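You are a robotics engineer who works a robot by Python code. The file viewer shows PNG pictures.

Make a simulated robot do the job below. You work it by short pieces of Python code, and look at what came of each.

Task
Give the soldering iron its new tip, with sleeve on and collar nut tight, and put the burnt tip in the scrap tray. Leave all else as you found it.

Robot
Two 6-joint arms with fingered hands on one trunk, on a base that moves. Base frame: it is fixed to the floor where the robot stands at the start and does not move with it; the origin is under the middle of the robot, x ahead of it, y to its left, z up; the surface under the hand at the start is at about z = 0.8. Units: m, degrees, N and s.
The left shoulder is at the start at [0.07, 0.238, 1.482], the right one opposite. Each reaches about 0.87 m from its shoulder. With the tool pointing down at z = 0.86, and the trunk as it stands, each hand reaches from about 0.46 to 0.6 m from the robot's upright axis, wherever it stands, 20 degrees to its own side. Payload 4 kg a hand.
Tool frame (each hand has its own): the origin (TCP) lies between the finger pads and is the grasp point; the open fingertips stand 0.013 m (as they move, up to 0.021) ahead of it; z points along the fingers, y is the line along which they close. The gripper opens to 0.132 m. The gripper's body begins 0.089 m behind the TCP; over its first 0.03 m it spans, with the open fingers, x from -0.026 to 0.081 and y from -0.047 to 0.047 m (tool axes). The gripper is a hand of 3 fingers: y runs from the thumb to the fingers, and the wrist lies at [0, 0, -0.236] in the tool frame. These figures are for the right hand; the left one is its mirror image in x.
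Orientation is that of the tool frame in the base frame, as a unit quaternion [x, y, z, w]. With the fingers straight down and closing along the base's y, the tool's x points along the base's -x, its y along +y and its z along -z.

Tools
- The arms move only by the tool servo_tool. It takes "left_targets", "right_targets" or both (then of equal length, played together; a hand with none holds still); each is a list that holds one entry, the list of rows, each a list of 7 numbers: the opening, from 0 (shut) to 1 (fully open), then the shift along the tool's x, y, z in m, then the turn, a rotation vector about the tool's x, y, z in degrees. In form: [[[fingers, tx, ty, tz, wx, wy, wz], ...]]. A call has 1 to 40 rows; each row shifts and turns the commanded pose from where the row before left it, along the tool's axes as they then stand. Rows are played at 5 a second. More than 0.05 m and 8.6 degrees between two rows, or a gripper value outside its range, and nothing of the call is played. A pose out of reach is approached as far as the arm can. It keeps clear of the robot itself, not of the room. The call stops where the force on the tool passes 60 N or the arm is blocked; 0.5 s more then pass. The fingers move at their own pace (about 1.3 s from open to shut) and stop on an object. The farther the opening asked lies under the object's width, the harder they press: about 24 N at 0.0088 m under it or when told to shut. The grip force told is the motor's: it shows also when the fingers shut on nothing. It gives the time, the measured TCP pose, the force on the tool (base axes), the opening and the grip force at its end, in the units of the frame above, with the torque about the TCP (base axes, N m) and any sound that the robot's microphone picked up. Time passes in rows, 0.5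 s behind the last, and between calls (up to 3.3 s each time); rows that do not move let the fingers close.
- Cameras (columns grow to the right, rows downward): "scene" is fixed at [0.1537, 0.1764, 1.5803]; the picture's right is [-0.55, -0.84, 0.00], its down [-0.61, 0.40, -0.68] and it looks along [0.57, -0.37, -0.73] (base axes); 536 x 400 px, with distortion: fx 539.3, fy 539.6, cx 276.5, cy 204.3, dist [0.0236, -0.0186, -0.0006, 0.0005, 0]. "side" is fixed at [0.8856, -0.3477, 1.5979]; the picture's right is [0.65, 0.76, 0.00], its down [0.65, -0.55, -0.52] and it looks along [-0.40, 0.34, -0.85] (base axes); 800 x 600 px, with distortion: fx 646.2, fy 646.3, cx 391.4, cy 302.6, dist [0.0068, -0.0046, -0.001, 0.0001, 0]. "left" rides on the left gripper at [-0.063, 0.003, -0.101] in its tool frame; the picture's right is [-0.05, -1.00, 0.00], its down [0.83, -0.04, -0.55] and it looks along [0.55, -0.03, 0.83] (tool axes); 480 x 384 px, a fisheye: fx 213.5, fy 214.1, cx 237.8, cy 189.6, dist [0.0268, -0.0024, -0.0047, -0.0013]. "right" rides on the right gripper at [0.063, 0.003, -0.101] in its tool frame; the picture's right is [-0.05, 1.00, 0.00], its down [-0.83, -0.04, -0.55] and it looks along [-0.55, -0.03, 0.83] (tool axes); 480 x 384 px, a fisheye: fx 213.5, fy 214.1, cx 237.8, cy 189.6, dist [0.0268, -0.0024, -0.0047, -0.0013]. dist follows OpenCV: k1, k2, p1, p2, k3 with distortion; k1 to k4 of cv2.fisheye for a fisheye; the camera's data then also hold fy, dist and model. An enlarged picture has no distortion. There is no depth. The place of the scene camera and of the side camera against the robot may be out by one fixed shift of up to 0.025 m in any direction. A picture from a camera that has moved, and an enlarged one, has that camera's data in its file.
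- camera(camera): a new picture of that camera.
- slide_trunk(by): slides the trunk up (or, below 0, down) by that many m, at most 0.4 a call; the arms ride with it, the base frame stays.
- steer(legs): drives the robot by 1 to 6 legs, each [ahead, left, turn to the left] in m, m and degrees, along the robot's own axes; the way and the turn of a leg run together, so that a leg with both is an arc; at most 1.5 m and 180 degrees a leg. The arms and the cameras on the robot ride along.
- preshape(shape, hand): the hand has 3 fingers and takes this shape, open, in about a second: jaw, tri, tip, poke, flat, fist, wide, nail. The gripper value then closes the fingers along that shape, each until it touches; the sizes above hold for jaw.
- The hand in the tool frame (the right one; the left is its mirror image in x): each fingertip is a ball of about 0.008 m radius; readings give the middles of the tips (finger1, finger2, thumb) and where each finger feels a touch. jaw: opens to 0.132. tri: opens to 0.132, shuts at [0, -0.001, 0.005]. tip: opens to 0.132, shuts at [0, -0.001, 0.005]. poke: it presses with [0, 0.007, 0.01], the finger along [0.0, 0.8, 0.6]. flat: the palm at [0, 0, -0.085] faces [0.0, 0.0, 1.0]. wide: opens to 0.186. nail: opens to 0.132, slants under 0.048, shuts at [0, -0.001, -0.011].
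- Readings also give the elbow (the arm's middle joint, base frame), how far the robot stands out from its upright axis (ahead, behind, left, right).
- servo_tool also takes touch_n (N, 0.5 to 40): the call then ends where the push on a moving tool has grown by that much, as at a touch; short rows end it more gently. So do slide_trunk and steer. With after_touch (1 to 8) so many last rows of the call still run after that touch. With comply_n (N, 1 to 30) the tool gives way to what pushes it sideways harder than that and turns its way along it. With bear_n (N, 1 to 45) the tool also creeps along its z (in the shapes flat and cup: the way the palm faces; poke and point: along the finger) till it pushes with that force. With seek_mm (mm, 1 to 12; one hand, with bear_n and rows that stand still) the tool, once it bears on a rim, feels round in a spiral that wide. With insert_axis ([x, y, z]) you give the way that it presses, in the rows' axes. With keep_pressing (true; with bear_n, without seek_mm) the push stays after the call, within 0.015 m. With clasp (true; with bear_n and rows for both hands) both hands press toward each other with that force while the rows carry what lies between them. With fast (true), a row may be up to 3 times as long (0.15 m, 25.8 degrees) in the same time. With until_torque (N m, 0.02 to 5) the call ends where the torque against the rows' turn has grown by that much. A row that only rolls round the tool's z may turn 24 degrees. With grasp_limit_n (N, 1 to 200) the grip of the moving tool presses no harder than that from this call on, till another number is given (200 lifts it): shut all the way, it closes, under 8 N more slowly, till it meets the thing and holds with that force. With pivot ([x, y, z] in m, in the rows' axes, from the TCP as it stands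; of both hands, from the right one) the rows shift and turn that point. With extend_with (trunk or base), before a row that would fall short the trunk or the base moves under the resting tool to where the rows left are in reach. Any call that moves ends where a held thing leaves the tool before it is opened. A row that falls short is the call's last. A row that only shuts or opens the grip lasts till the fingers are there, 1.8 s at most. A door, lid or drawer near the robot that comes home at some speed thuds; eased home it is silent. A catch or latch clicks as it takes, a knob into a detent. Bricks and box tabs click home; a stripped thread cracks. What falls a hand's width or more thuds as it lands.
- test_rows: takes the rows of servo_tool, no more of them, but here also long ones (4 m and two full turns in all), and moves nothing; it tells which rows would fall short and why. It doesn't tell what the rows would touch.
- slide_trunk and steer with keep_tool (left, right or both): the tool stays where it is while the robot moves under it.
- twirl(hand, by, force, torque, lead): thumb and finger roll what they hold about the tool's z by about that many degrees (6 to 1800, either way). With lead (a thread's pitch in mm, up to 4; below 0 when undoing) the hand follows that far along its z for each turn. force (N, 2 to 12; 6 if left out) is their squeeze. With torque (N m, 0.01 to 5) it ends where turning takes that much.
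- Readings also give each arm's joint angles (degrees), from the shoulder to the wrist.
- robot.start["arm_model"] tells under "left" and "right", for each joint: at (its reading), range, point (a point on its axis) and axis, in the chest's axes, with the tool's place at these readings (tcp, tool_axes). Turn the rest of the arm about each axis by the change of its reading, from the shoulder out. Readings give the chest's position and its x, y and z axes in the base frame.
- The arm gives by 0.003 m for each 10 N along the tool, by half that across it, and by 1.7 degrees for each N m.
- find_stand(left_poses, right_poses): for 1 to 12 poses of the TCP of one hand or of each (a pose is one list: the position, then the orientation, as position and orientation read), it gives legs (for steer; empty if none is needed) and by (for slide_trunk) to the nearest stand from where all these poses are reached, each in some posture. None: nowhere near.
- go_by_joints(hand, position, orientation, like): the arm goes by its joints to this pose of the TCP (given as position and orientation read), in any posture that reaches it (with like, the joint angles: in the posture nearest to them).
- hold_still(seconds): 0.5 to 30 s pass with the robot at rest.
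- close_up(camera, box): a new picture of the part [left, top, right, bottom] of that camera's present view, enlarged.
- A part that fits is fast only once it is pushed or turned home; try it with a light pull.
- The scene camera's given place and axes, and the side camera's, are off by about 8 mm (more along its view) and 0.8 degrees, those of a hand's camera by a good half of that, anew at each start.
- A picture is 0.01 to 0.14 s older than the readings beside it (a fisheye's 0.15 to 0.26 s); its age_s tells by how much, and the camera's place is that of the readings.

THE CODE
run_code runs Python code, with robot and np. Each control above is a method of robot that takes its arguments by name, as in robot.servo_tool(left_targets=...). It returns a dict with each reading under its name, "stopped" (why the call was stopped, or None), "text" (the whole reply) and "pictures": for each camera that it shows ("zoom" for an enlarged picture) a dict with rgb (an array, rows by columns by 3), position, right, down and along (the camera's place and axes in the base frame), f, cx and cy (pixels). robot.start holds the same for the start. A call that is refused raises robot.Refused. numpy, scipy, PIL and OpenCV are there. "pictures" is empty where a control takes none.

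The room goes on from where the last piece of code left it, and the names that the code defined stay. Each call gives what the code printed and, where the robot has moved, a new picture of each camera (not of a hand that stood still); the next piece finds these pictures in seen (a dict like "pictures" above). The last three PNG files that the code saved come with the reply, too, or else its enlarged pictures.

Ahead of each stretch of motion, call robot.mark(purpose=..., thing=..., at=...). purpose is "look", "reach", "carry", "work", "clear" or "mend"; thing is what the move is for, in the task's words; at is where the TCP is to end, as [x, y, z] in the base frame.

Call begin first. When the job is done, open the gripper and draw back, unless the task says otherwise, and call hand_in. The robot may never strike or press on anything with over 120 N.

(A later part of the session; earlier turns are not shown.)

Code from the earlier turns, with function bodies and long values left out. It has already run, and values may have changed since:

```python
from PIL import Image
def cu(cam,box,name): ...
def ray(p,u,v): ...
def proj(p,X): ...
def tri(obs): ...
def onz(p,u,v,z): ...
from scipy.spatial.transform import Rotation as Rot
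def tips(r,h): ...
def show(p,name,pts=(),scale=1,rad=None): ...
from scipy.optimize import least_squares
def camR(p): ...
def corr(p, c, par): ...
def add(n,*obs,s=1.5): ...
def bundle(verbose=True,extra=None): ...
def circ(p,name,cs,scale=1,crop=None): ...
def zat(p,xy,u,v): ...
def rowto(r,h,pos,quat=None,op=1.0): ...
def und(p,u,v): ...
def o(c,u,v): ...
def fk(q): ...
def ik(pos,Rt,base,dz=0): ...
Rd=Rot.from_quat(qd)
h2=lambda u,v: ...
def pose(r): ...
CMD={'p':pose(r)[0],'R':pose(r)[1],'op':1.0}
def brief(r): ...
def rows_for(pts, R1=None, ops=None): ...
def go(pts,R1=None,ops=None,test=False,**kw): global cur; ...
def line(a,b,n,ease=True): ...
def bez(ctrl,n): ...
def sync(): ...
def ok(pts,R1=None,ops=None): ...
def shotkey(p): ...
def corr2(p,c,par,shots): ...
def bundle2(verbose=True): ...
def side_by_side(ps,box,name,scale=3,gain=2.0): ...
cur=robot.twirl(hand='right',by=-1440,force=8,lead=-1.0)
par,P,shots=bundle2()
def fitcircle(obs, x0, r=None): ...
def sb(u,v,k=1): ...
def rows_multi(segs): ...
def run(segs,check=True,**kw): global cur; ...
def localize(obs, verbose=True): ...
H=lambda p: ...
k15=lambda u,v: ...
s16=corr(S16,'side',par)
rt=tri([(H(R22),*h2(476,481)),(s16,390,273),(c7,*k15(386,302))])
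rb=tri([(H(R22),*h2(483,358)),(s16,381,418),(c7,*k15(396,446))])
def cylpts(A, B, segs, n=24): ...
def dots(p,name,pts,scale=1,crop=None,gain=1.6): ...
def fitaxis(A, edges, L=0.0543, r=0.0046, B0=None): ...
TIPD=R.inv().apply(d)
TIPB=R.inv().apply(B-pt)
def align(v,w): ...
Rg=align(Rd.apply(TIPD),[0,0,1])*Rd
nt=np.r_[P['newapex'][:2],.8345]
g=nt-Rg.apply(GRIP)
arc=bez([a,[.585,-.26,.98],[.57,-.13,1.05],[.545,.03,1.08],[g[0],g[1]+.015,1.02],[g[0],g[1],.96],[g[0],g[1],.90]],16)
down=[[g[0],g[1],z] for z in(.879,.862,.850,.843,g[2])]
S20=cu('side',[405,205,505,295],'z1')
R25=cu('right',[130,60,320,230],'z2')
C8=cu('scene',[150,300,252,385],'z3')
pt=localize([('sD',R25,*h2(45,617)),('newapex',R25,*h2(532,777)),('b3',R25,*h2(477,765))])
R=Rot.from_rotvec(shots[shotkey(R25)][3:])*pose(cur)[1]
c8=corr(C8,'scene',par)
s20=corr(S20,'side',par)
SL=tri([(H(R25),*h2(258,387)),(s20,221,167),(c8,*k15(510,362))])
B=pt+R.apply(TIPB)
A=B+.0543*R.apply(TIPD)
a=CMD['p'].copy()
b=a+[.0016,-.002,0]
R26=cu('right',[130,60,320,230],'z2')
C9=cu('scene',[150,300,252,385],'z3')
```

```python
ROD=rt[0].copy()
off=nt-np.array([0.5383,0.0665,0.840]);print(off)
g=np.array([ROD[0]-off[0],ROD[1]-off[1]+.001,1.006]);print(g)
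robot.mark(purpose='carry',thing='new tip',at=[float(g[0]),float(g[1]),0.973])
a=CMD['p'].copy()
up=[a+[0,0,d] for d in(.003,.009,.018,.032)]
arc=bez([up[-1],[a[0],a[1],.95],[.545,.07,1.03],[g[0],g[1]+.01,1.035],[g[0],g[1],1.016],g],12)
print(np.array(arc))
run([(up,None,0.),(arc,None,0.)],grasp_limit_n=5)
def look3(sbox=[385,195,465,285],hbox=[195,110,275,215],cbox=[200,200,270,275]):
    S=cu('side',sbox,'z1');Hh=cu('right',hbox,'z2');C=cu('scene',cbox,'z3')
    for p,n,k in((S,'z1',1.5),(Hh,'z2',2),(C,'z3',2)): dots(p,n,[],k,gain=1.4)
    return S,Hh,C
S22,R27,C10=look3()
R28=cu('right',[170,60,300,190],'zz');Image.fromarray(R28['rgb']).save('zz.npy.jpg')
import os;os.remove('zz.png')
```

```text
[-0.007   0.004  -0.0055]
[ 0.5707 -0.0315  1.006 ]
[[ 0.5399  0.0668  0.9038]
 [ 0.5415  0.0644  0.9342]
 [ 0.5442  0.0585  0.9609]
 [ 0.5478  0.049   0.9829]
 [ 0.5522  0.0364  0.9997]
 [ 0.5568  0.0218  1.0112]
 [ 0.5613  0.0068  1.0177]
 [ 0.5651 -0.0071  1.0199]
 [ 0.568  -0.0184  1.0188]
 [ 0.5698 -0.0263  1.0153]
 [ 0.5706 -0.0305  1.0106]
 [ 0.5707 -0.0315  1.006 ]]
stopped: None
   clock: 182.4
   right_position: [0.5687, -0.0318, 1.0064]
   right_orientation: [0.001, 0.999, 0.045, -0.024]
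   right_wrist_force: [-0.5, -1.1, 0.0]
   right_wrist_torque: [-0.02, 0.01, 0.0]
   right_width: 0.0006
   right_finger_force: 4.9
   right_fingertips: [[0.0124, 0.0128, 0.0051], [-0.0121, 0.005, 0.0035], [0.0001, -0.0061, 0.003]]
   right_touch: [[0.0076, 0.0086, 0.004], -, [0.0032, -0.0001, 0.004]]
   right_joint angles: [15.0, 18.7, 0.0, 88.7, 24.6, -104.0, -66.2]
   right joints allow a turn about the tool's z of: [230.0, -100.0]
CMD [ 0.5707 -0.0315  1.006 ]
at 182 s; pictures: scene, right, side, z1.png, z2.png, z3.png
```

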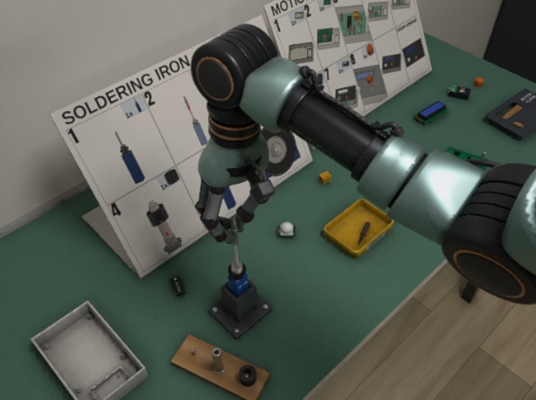

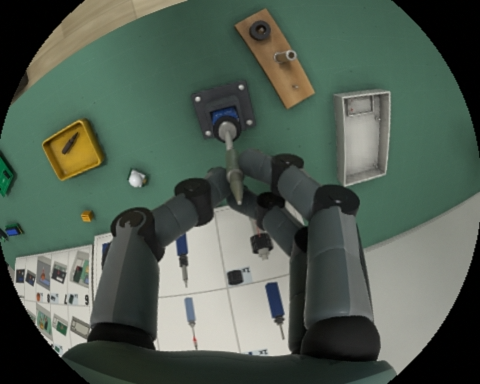

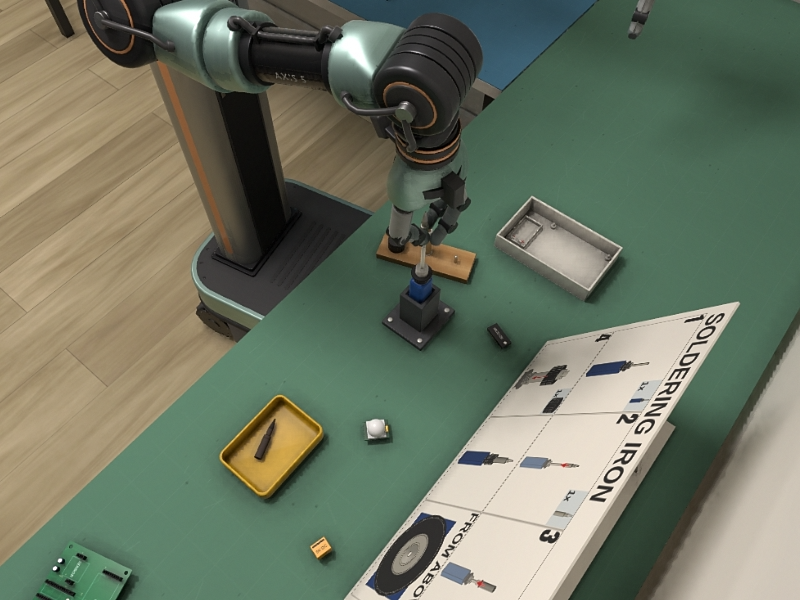

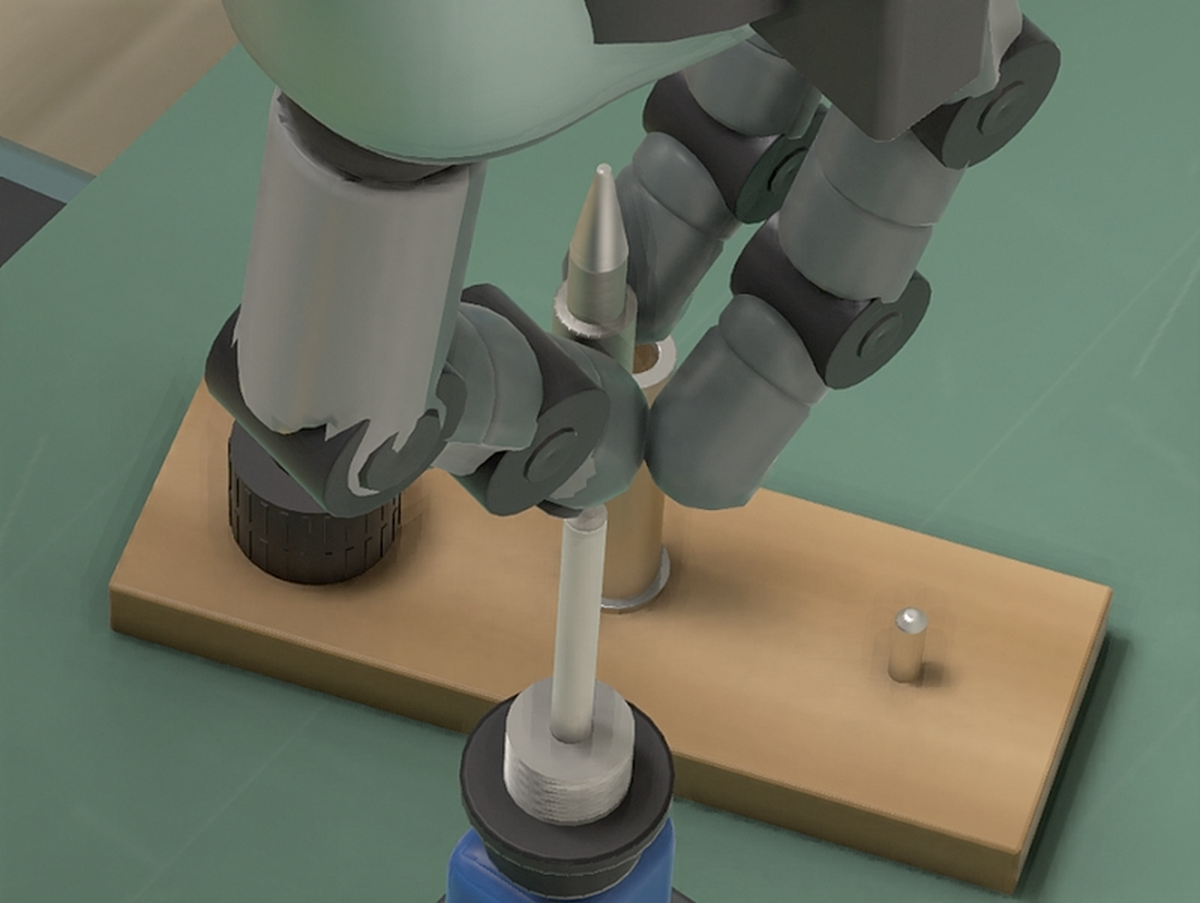

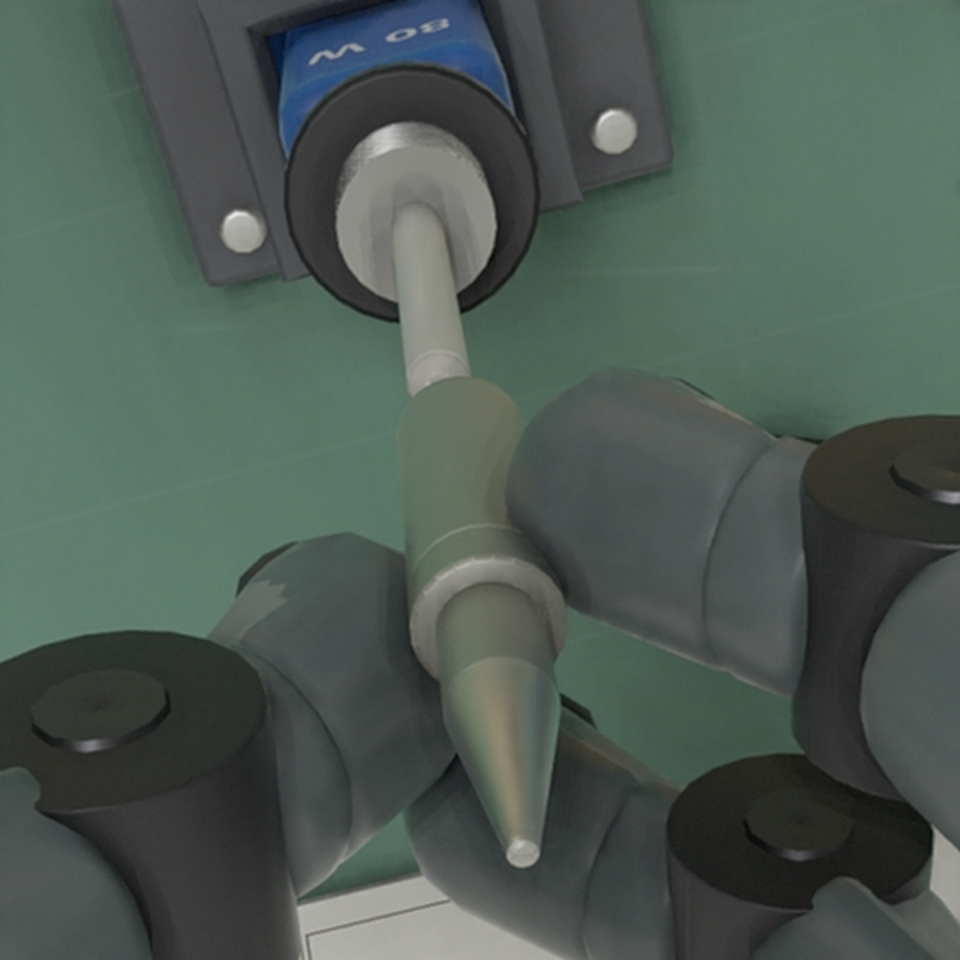

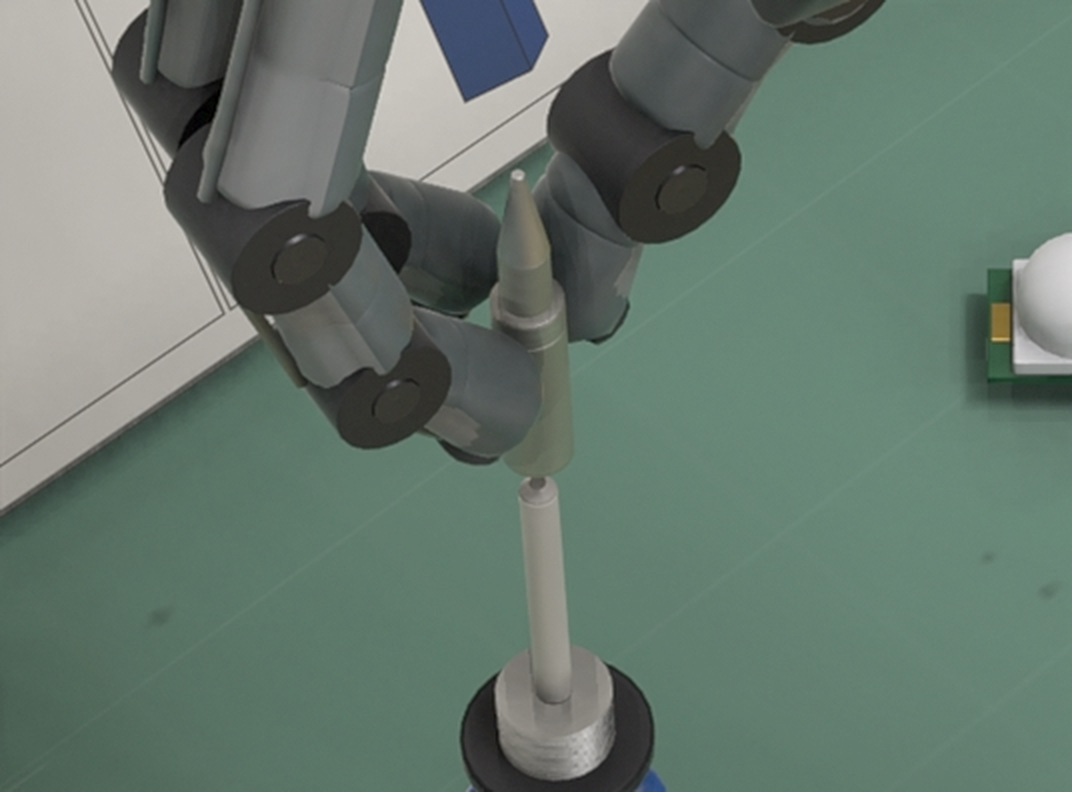

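```python
r27=cur
P['rodtop']=ROD;P['rodbase']=rb[0]
pt=localize([('sB',R27,*h2(242,231)),('sC',R27,*h2(615,130)),('rodbase',R27,*h2(418,227))]);print(pt)
s22=corr(S22,'side',par);c10=corr(C10,'scene',par)
ap=tri([(H(R27),*h2(523,853)),(s22,*k15(604,168)),(c10,*h2(518,176))]);print('apex',ap)
print('rod top scene',ray(c10,*h2(537,483)),proj(c10,ROD)*2+.5,proj(H(R27),ROD)*2+.5)
ed=[(H(R27),*h2(399,445),.0046),(H(R27),*h2(520,425),.0046),(H(R27),*h2(410,615),.0046),(H(R27),*h2(567,615),.0046),(c10,*h2(574,440),.0046),(c10,*h2(490,305),.0046),(c10,*h2(565,300),.0046),(s22,*k15(553,310),.0046),(s22,*k15(636,310),.0046)]
d,B,e=fitaxis(ap[0],ed,L=.0535);print(d,np.degrees(np.arccos(d[2])),B,e,'B-ROD',(B-ROD)*1000)
pts=cylpts(ap[0],B,[(0,.0046),(.029,.0046)])+cylpts(ROD,rb[0],[(np.linalg.norm(ROD-rb[0])-.002,.0025)],12)
dots(H(R27),'z1',pts,4,[160,140,320,450]);dots(c10,'z3',pts,5,[220,70,320,280])
```

```text
shot [ 1.675  -0.3558  0.7056] [-0.088  -0.1019 -0.0167] res [-1.   0.3  0.4 -0.   0.3  0.5]
[ 0.5704 -0.0322  1.0071]
apex (array([ 0.5632, -0.0283,  1.0357]), [1.1, 0.5, 0.7])
rod top scene (array([0.1516, 0.1808, 1.5626]), array([ 0.5502, -0.279 , -0.787 ])) [538.9328 481.0358] [442.5519 391.9593]
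[ 0.0308 -0.0094  0.9995] 1.8464106054268437 [ 0.5615 -0.0278  0.9822] [-0.22 -0.35 -0.21  0.12 -0.08  0.07  0.14  0.16 -0.01] B-ROD [-2.2101  0.6916  9.0168]
at 182 s; pictures: z1.png, z3.png
```

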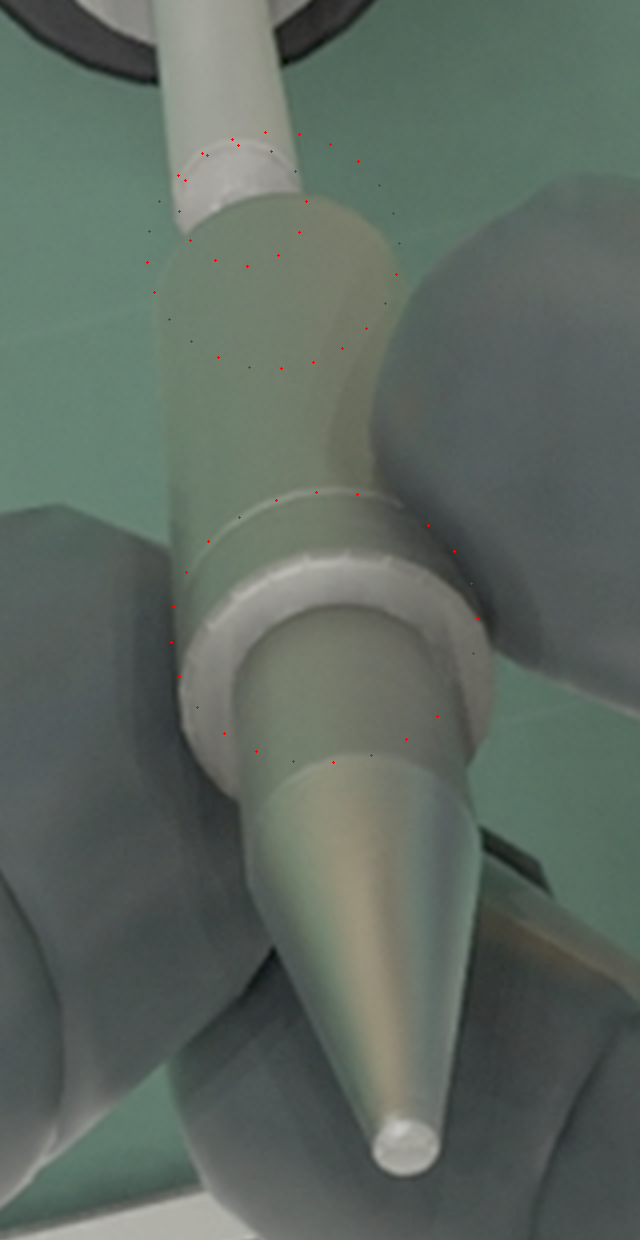

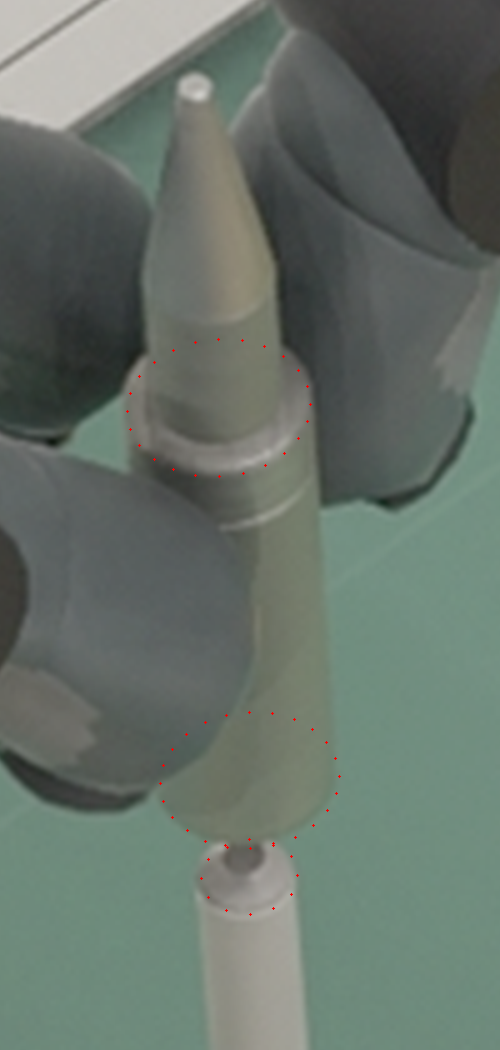

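```python
hz=lambda u,v:(160+(u+.5)/4-.5,140+(v+.5)/4-.5)
cz=lambda u,v:(220+(u+.5)/5-.5,70+(v+.5)/5-.5)
def cres(p,uv,c,d,r):
    o_,w=ray(p,*uv);t=((c-o_)@d)/(w@d);return (np.linalg.norm(o_+t*w-c)-r)*1000
k=shotkey(R27)
def model(x):
    s=x[:6];A=x[6:9];d=np.array([x[9],x[10],1]);d/=np.linalg.norm(d);L,hg,hs,r=x[11:15];rod=x[15:18]
    return s,A,d,L,hg,hs,r,rod
def f(x):
    s,A,d,L,hg,hs,r,rod=model(x);h=corr2(R27,'right',par,{k:s});out=[];ez=np.array([0,0,1.])
    for n,uv in(('sB',h2(242,231)),('sC',h2(615,130)),('rodbase',h2(418,227))): out+=list((proj(h,P[n])-uv)/2)
    out+=list(s[:3]/.001)+list(s[3:]/np.radians(.2))
    for uv in[(176,190),(205,153),(240,140),(275,150),(297,178)]: out.append(cres(h,hz(*uv),rod-[0,0,x[18]],ez,.0025)/.1)
    for uv in[(198,885),(248,914),(297,885)]: out.append(cres(c10,cz(*uv),rod-[0,0,x[18]],ez,.0025)/.15)
    out+=list((proj(c10,rod)-cz(243,857))/1)+list((proj(s16,rod)-[390,273])/1.5)+list((rod-ROD)/.0005)+[(x[18]-.002)/.0005]
    for uv in[(157,300),(185,238),(230,205),(290,194),(350,212),(395,260),(407,295)]: out.append(cres(h,hz(*uv),A-L*d,d,r)/.1)
    for uv in[(190,565),(240,517),(320,491),(400,505)]: out.append(cres(h,hz(*uv),A-hg*d,d,r)/.1)
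    for uv in[(180,690),(210,610),(270,565),(340,553),(420,575),(470,620),(493,680)]: out.append(cres(h,hz(*uv),A-hs*d,d,r)/.1)
    for uv in[(163,790),(200,830),(250,841),(300,828),(335,790)]: out.append(cres(c10,cz(*uv),A-L*d,d,r)/.2)
    for uv in[(222,526),(265,517),(305,485)]: out.append(cres(c10,cz(*uv),A-hg*d,d,r)/.2)
    for uv in[(128,410),(165,460),(220,474),(285,452),(314,405)]: out.append(cres(c10,cz(*uv),A-hs*d,d,r)/.2)
    for uv in[(553,305),(590,338),(637,305)]: out.append(cres(s22,k15(*uv),A-hs*d,d,r)/.2)
    out+=list((proj(h,A)-hz(406,1147))/1.5)+list((proj(c10,A)-cz(194,88))/1)+list((proj(s22,A)-k15(604,168))/1.5)
    return np.array(out)
x0=np.r_[shots[k],ap[0],0,0,.0535,.028,.024,.0046,ROD,.002]
sol=least_squares(f,x0,x_scale=.001);s,A,d,L,hg,hs,r_,rod=model(sol.x)
print(sol.cost,len(sol.fun)-len(x0),np.round(sol.fun,1));print('shot',s[:3]*1000,np.degrees(s[3:]));print('A',A,'d',d,L,hg,hs,r_,'rod',rod,'B-rod',(A-L*d-rod)*1000)
shots[k]=s
```

```text
81.79780496524504 49 [-1.8 -0.9  0.2 -1.5  0.4  0.8  1.8 -0.6 -2.5  0.6 -2.7 -0.   2.4  2.3  2.8  1.3 -1.4  4.8 -3.7 -3.5  2.9  0.6 -1.2 -0.8 -1.2 -0.4 -0.1  0.3 -1.1
 -1.3 -1.1 -0.8 -0.3  0.4  1.1  0.5 -0.6 -0.7 -0.1 -0.1 -0.  -0.1 -1.  -1.2 -0.5  1.  -2.5 -0.9  1.1  2.8  3.6  0.3  0.5  0.8 -0.   0.2  0.9  1.1
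  1.3  2.3  0.6 -0.5 -0.5  0.9  1.6  0.4 -0.3  0.8]
shot [ 1.8085 -0.6415 -2.4837] [ 0.1222 -0.5409 -0.0066]
A [ 0.5627 -0.0286  1.035 ] d [-0.011  -0.0104  0.9999] 0.053877970718499896 0.02822354193836239 0.023945011967607212 0.004554055429018618 rod [ 0.5631 -0.0287  0.9731] B-rod [0.1768 0.6685 7.9421]
at 182 s; pictures: none, as the robot has not moved
```

```python
a=CMD['p'].copy()
run([([a+[.0002,-.0004,-.002],a+[.0004,-.0008,-.0045],a+[.0004,-.0008,-.006]],None,0.)],touch_n=1.5)
S23,R29,C11=look3(hbox=[205,125,265,205],cbox=[215,215,260,262])
```

```text
stopped: None
   clock: 183.5
   right_position: [0.57, -0.0318, 1.0006]
   right_orientation: [0.001, 0.999, 0.045, -0.022]
   right_wrist_force: [-0.6, -0.5, 0.0]
   right_wrist_torque: [-0.01, 0.01, -0.01]
   right_width: 0.0006
   right_finger_force: 5.5
   right_fingertips: [[0.0124, 0.0128, 0.0051], [-0.0121, 0.005, 0.0035], [0.0001, -0.0061, 0.003]]
   right_touch: [[0.0081, 0.0084, 0.0038], -, [0.0027, -0.0001, 0.0036]]
   right_joint angles: [14.9, 18.5, 0.0, 87.8, 24.2, -103.1, -66.6]
   right joints allow a turn about the tool's z of: [240.0, -100.0]
CMD [ 0.5711 -0.0323  1.    ]
at 184 s; pictures: scene, right, side, z1.png, z2.png, z3.png
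```

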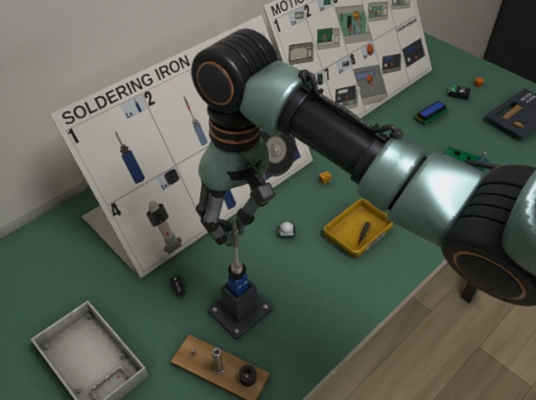

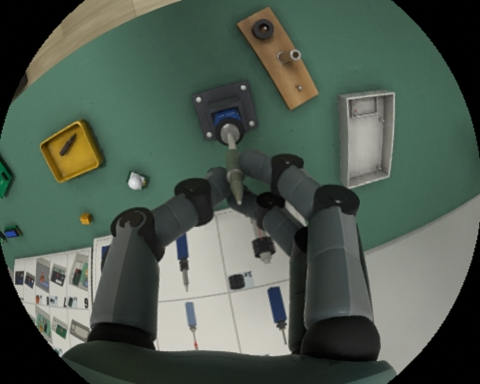

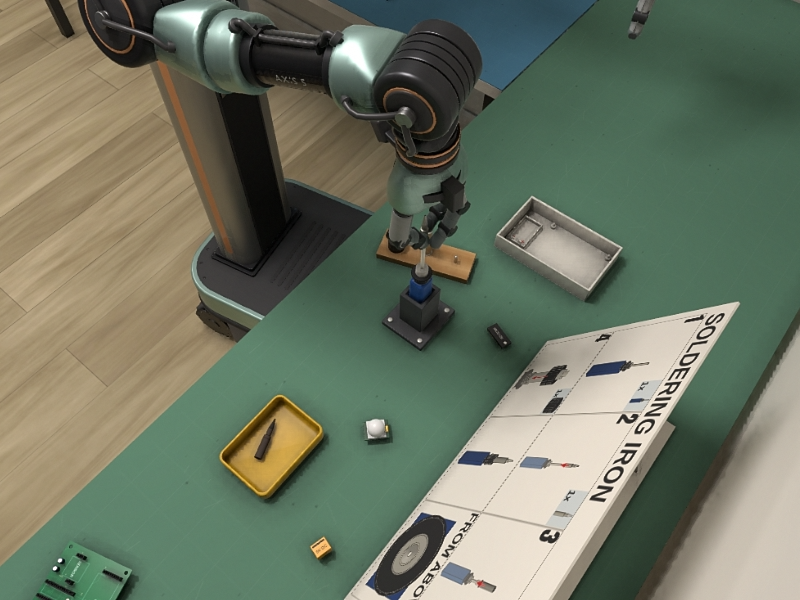

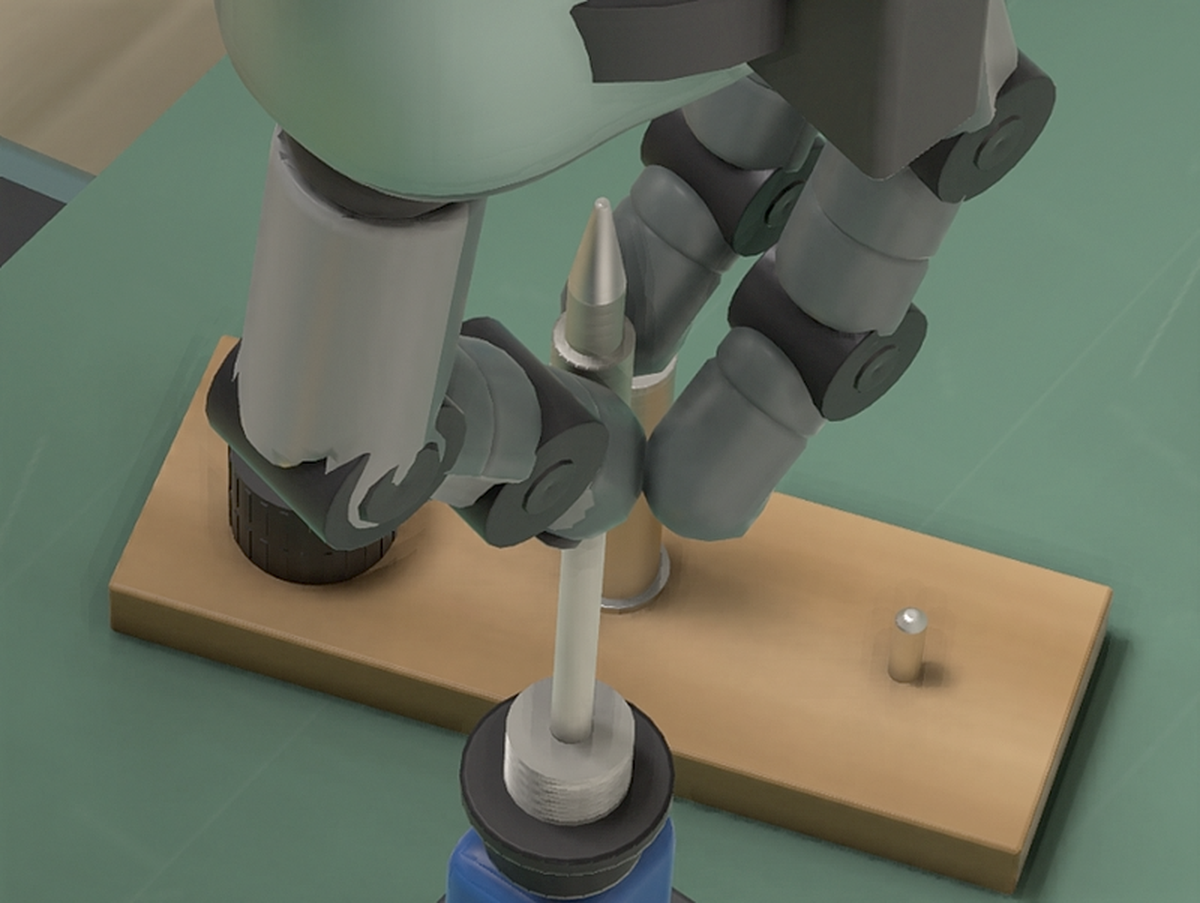

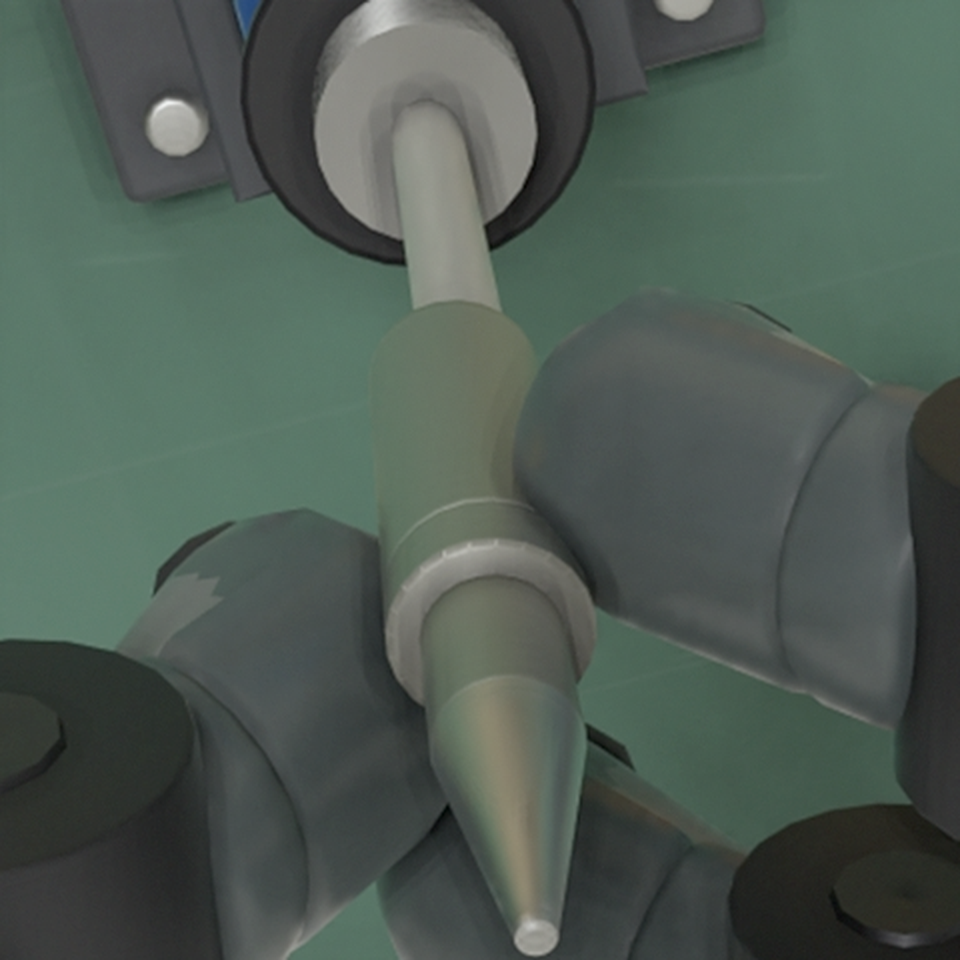

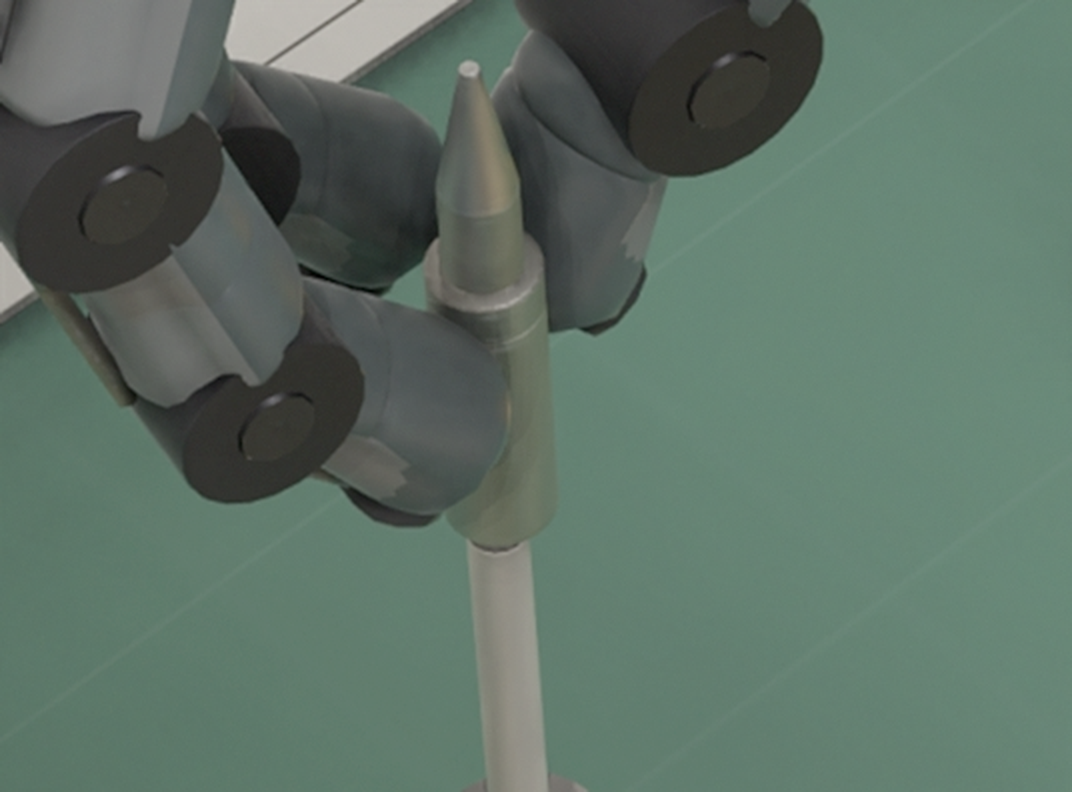

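```python
a=CMD['p'].copy()
robot.mark(purpose='work',thing='new tip',at=[float(a[0]),float(a[1]),0.972])
run([([a+[0,.0004,-d] for d in(.0015,.003,.0045,.006,.009,.013,.017,.021,.024,.026,.028,.030,.032)],None,0.)],touch_n=2.5)
S24,R30,C12=look3(sbox=[385,215,465,305],hbox=[195,115,275,215],cbox=[205,220,270,285])
```

```text
stopped: stopped in row 13 (right hand): the force on the tool changed by as much as was asked; the commanded pose now lies on the row's line, as far along as the tool got
   clock: 186.8
   right_position: [0.5696, -0.0317, 0.9713]
   right_orientation: [0.001, 0.999, 0.045, -0.022]
   right_wrist_force: [-0.3, -0.4, 1.4]
   right_wrist_torque: [0.0, -0.03, 0.01]
   right_width: 0.0002
   right_finger_force: 4.6
   right_fingertips: [[0.0116, 0.0114, 0.0051], [-0.0121, 0.005, 0.0035], [0.0006, -0.0056, 0.004]]
   right_touch: [[0.0083, 0.0077, 0.0038], -, [0.0034, 0.0005, 0.0042]]
   right_joint angles: [14.4, 17.2, 0.0, 83.4, 22.7, -98.5, -68.4]
   right joints allow a turn about the tool's z of: [240.0, -100.0]
   stopped in row 13 (right hand): the force on the tool changed by as much as was asked; the commanded pose now lies on the row's line, as far along as the tool got
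CMD [ 0.5711 -0.0319  0.968 ]
at 187 s; pictures: scene, right, side, z1.png, z2.png, z3.png
```

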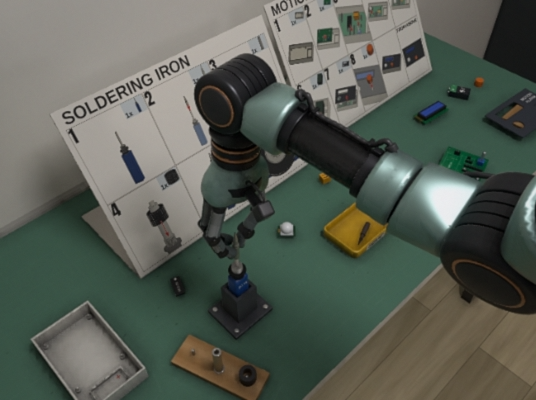

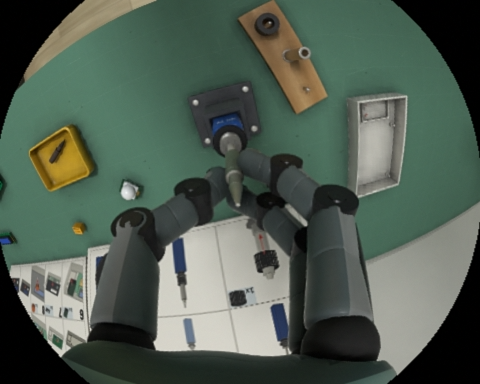

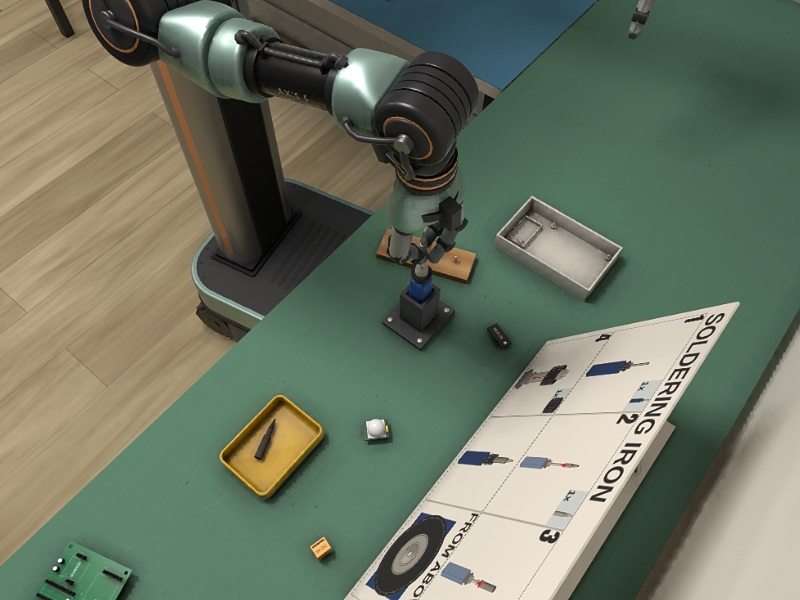

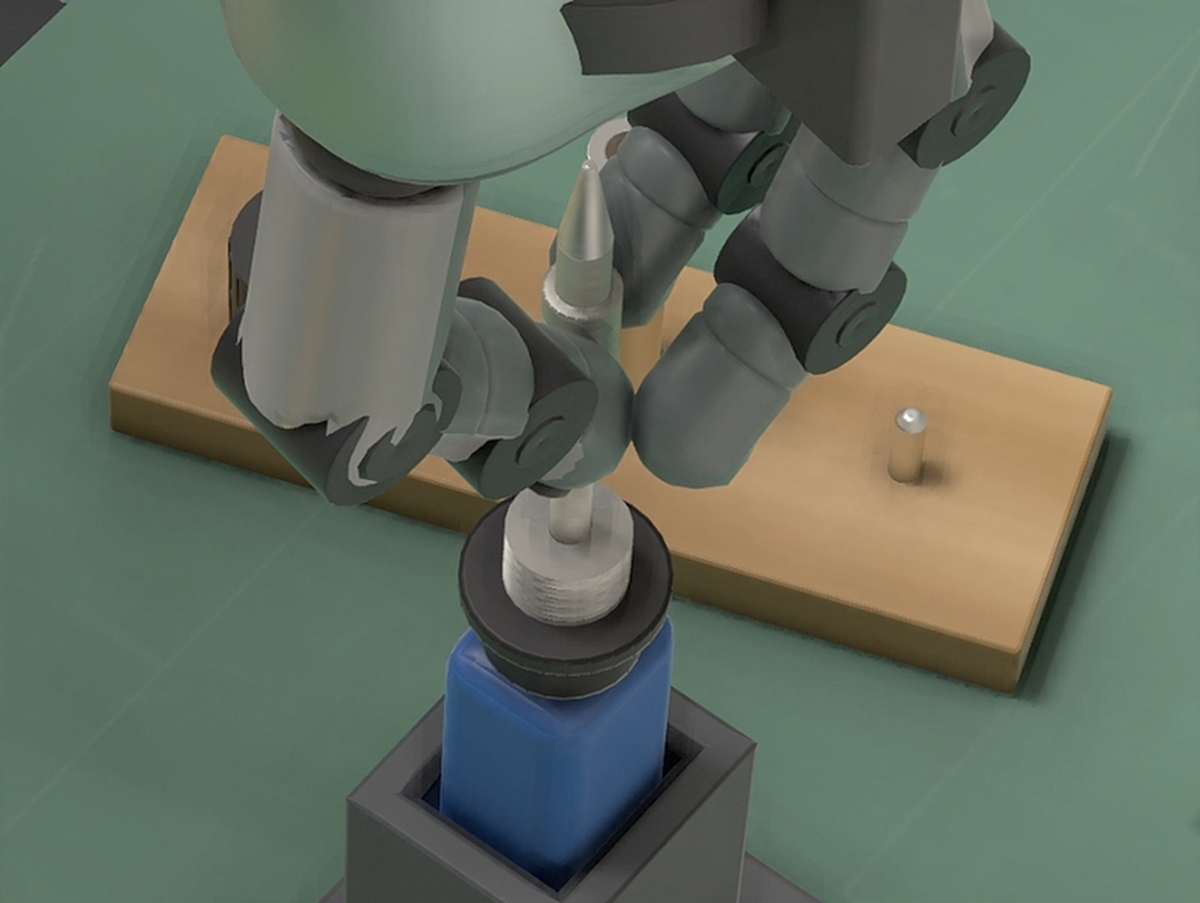

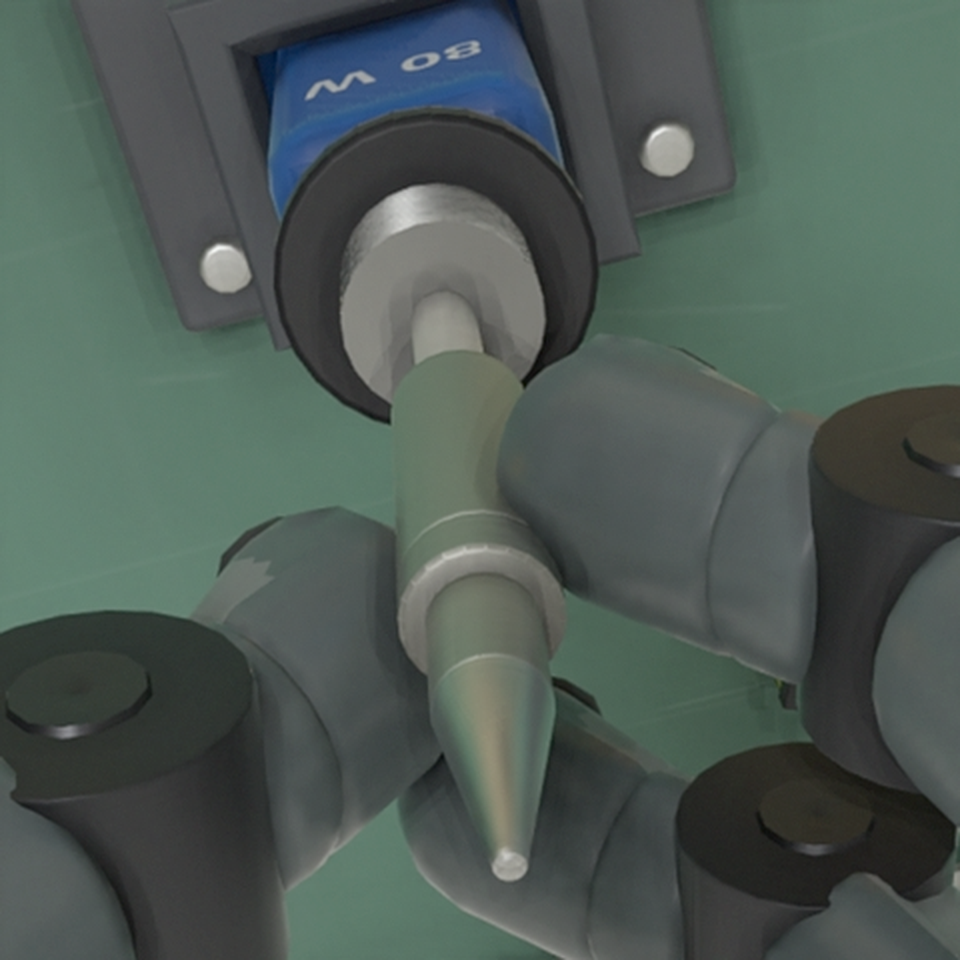

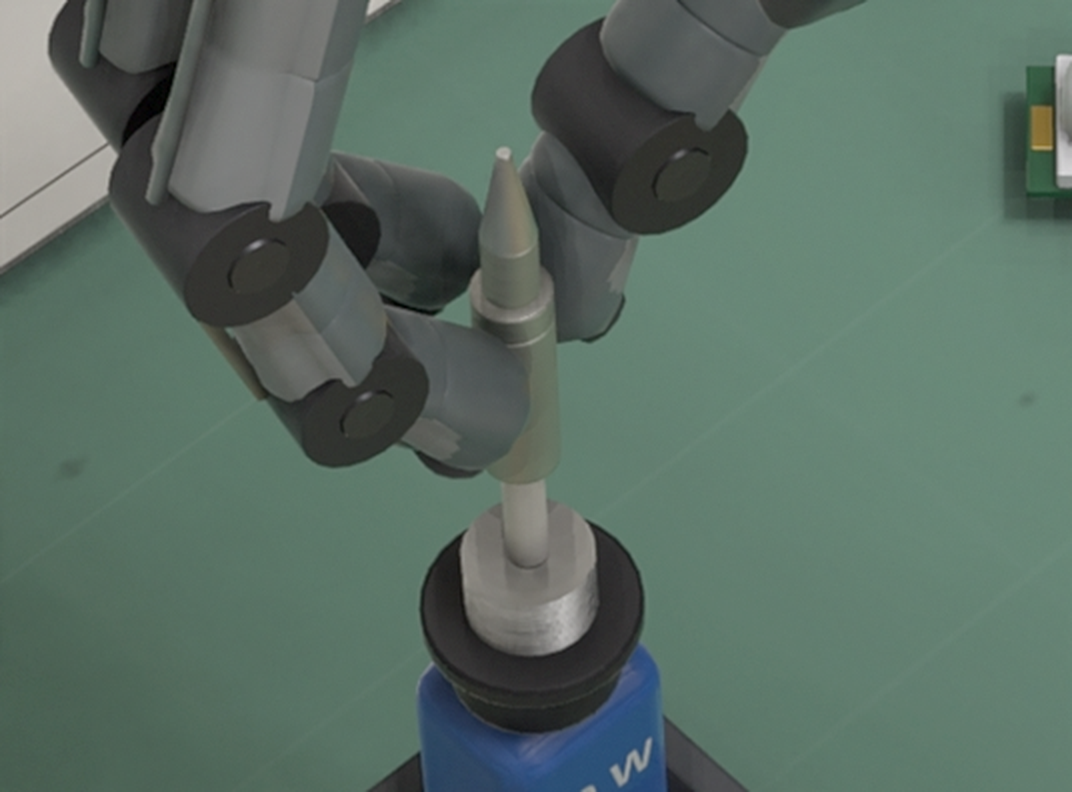

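```python
apx=tri([(corr(S24,'side',par),*k15(590,166)),(corr(C12,'scene',par),*h2(504,154))]);print('apex',apx)
assert apx[0][2]<1.0025
CMD['p']=np.array([0.5703,-0.0318,0.9705]);a=CMD['p'].copy()
robot.mark(purpose='clear',thing='new tip',at=[0.535,-0.029,0.975])
run([([a],None,.2),([a+[-.008,.001,.001],a+[-.022,.002,.002],a+[-.038,.004,.002]],None,.22)])
Rs=align(Rd.apply([0.0,0.055,-1]),[0,0,1])*Rd
g=np.r_[SL[0][:2],.855]-Rs.apply([-.0012,.004,.005]);print(g)
robot.mark(purpose='reach',thing='sleeve',at=list(map(float,g)))
arc=bez([CMD['p'],[.495,-.02,.972],[g[0],g[1],.96],[g[0],g[1],.91],[g[0],g[1],.88]],7)
print(np.array(arc))
run([(arc,Rs,.22),([g+[0,0,.008],g],None,[.2,.17])])
S25=cu('side',[385,195,475,285],'z1')
R31=cu('right',[150,60,320,230],'z2');show(corr(R31,'right',par),'z2',list(P.values())+[SL[0]],2)
```

```text
apex (array([ 0.5634, -0.0293,  1.0011]), [0.1, 0.1])
stopped: None
   clock: 188.9
   right_position: [0.5318, -0.0283, 0.9735]
   right_orientation: [0.0, 0.999, 0.045, -0.021]
   right_wrist_force: [0.1, 0.0, 0.0]
   right_wrist_torque: [0.0, 0.0, 0.0]
   right_width: 0.0296
   right_finger_force: 0.0
   right_fingertips: [[0.0122, 0.0223, 0.0054], [-0.0114, 0.0225, 0.0055], [-0.0004, -0.023, 0.0049]]
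   right_joint angles: [7.8, 16.8, 0.0, 92.7, 22.7, -100.5, -65.4]
   right joints allow a turn about the tool's z of: [230.0, -100.0]
CMD [ 0.5323 -0.0278  0.9725]
[0.4898 0.0458 0.8598]
[[ 0.5146 -0.0176  0.9705]
 [ 0.503  -0.0008  0.9644]
 [ 0.496   0.0169  0.9535]
 [ 0.4922  0.0315  0.9381]
 [ 0.4904  0.0409  0.9192]
 [ 0.4899  0.0451  0.899 ]
 [ 0.4898  0.0458  0.88  ]]
stopped: None
   clock: 191.2
   right_position: [0.4878, 0.0463, 0.8603]
   right_orientation: [0.001, 1.0, 0.029, 0.001]
   right_wrist_force: [-0.5, 0.1, 0.2]
   right_wrist_torque: [0.01, -0.01, 0.01]
   right_width: 0.0228
   right_finger_force: 0.0
   right_fingertips: [[0.0123, 0.0191, 0.005], [-0.0116, 0.0191, 0.0054], [-0.0004, -0.0195, 0.0046]]
   right_joint angles: [5.3, 0.0, 0.0, 78.0, 3.1, -81.8, -67.7]
   right joints allow a turn about the tool's z of: [240.0, -100.0]
CMD [0.4898 0.0458 0.8598]
at 191 s; pictures: scene, right, side, z1.png, z2.png
```

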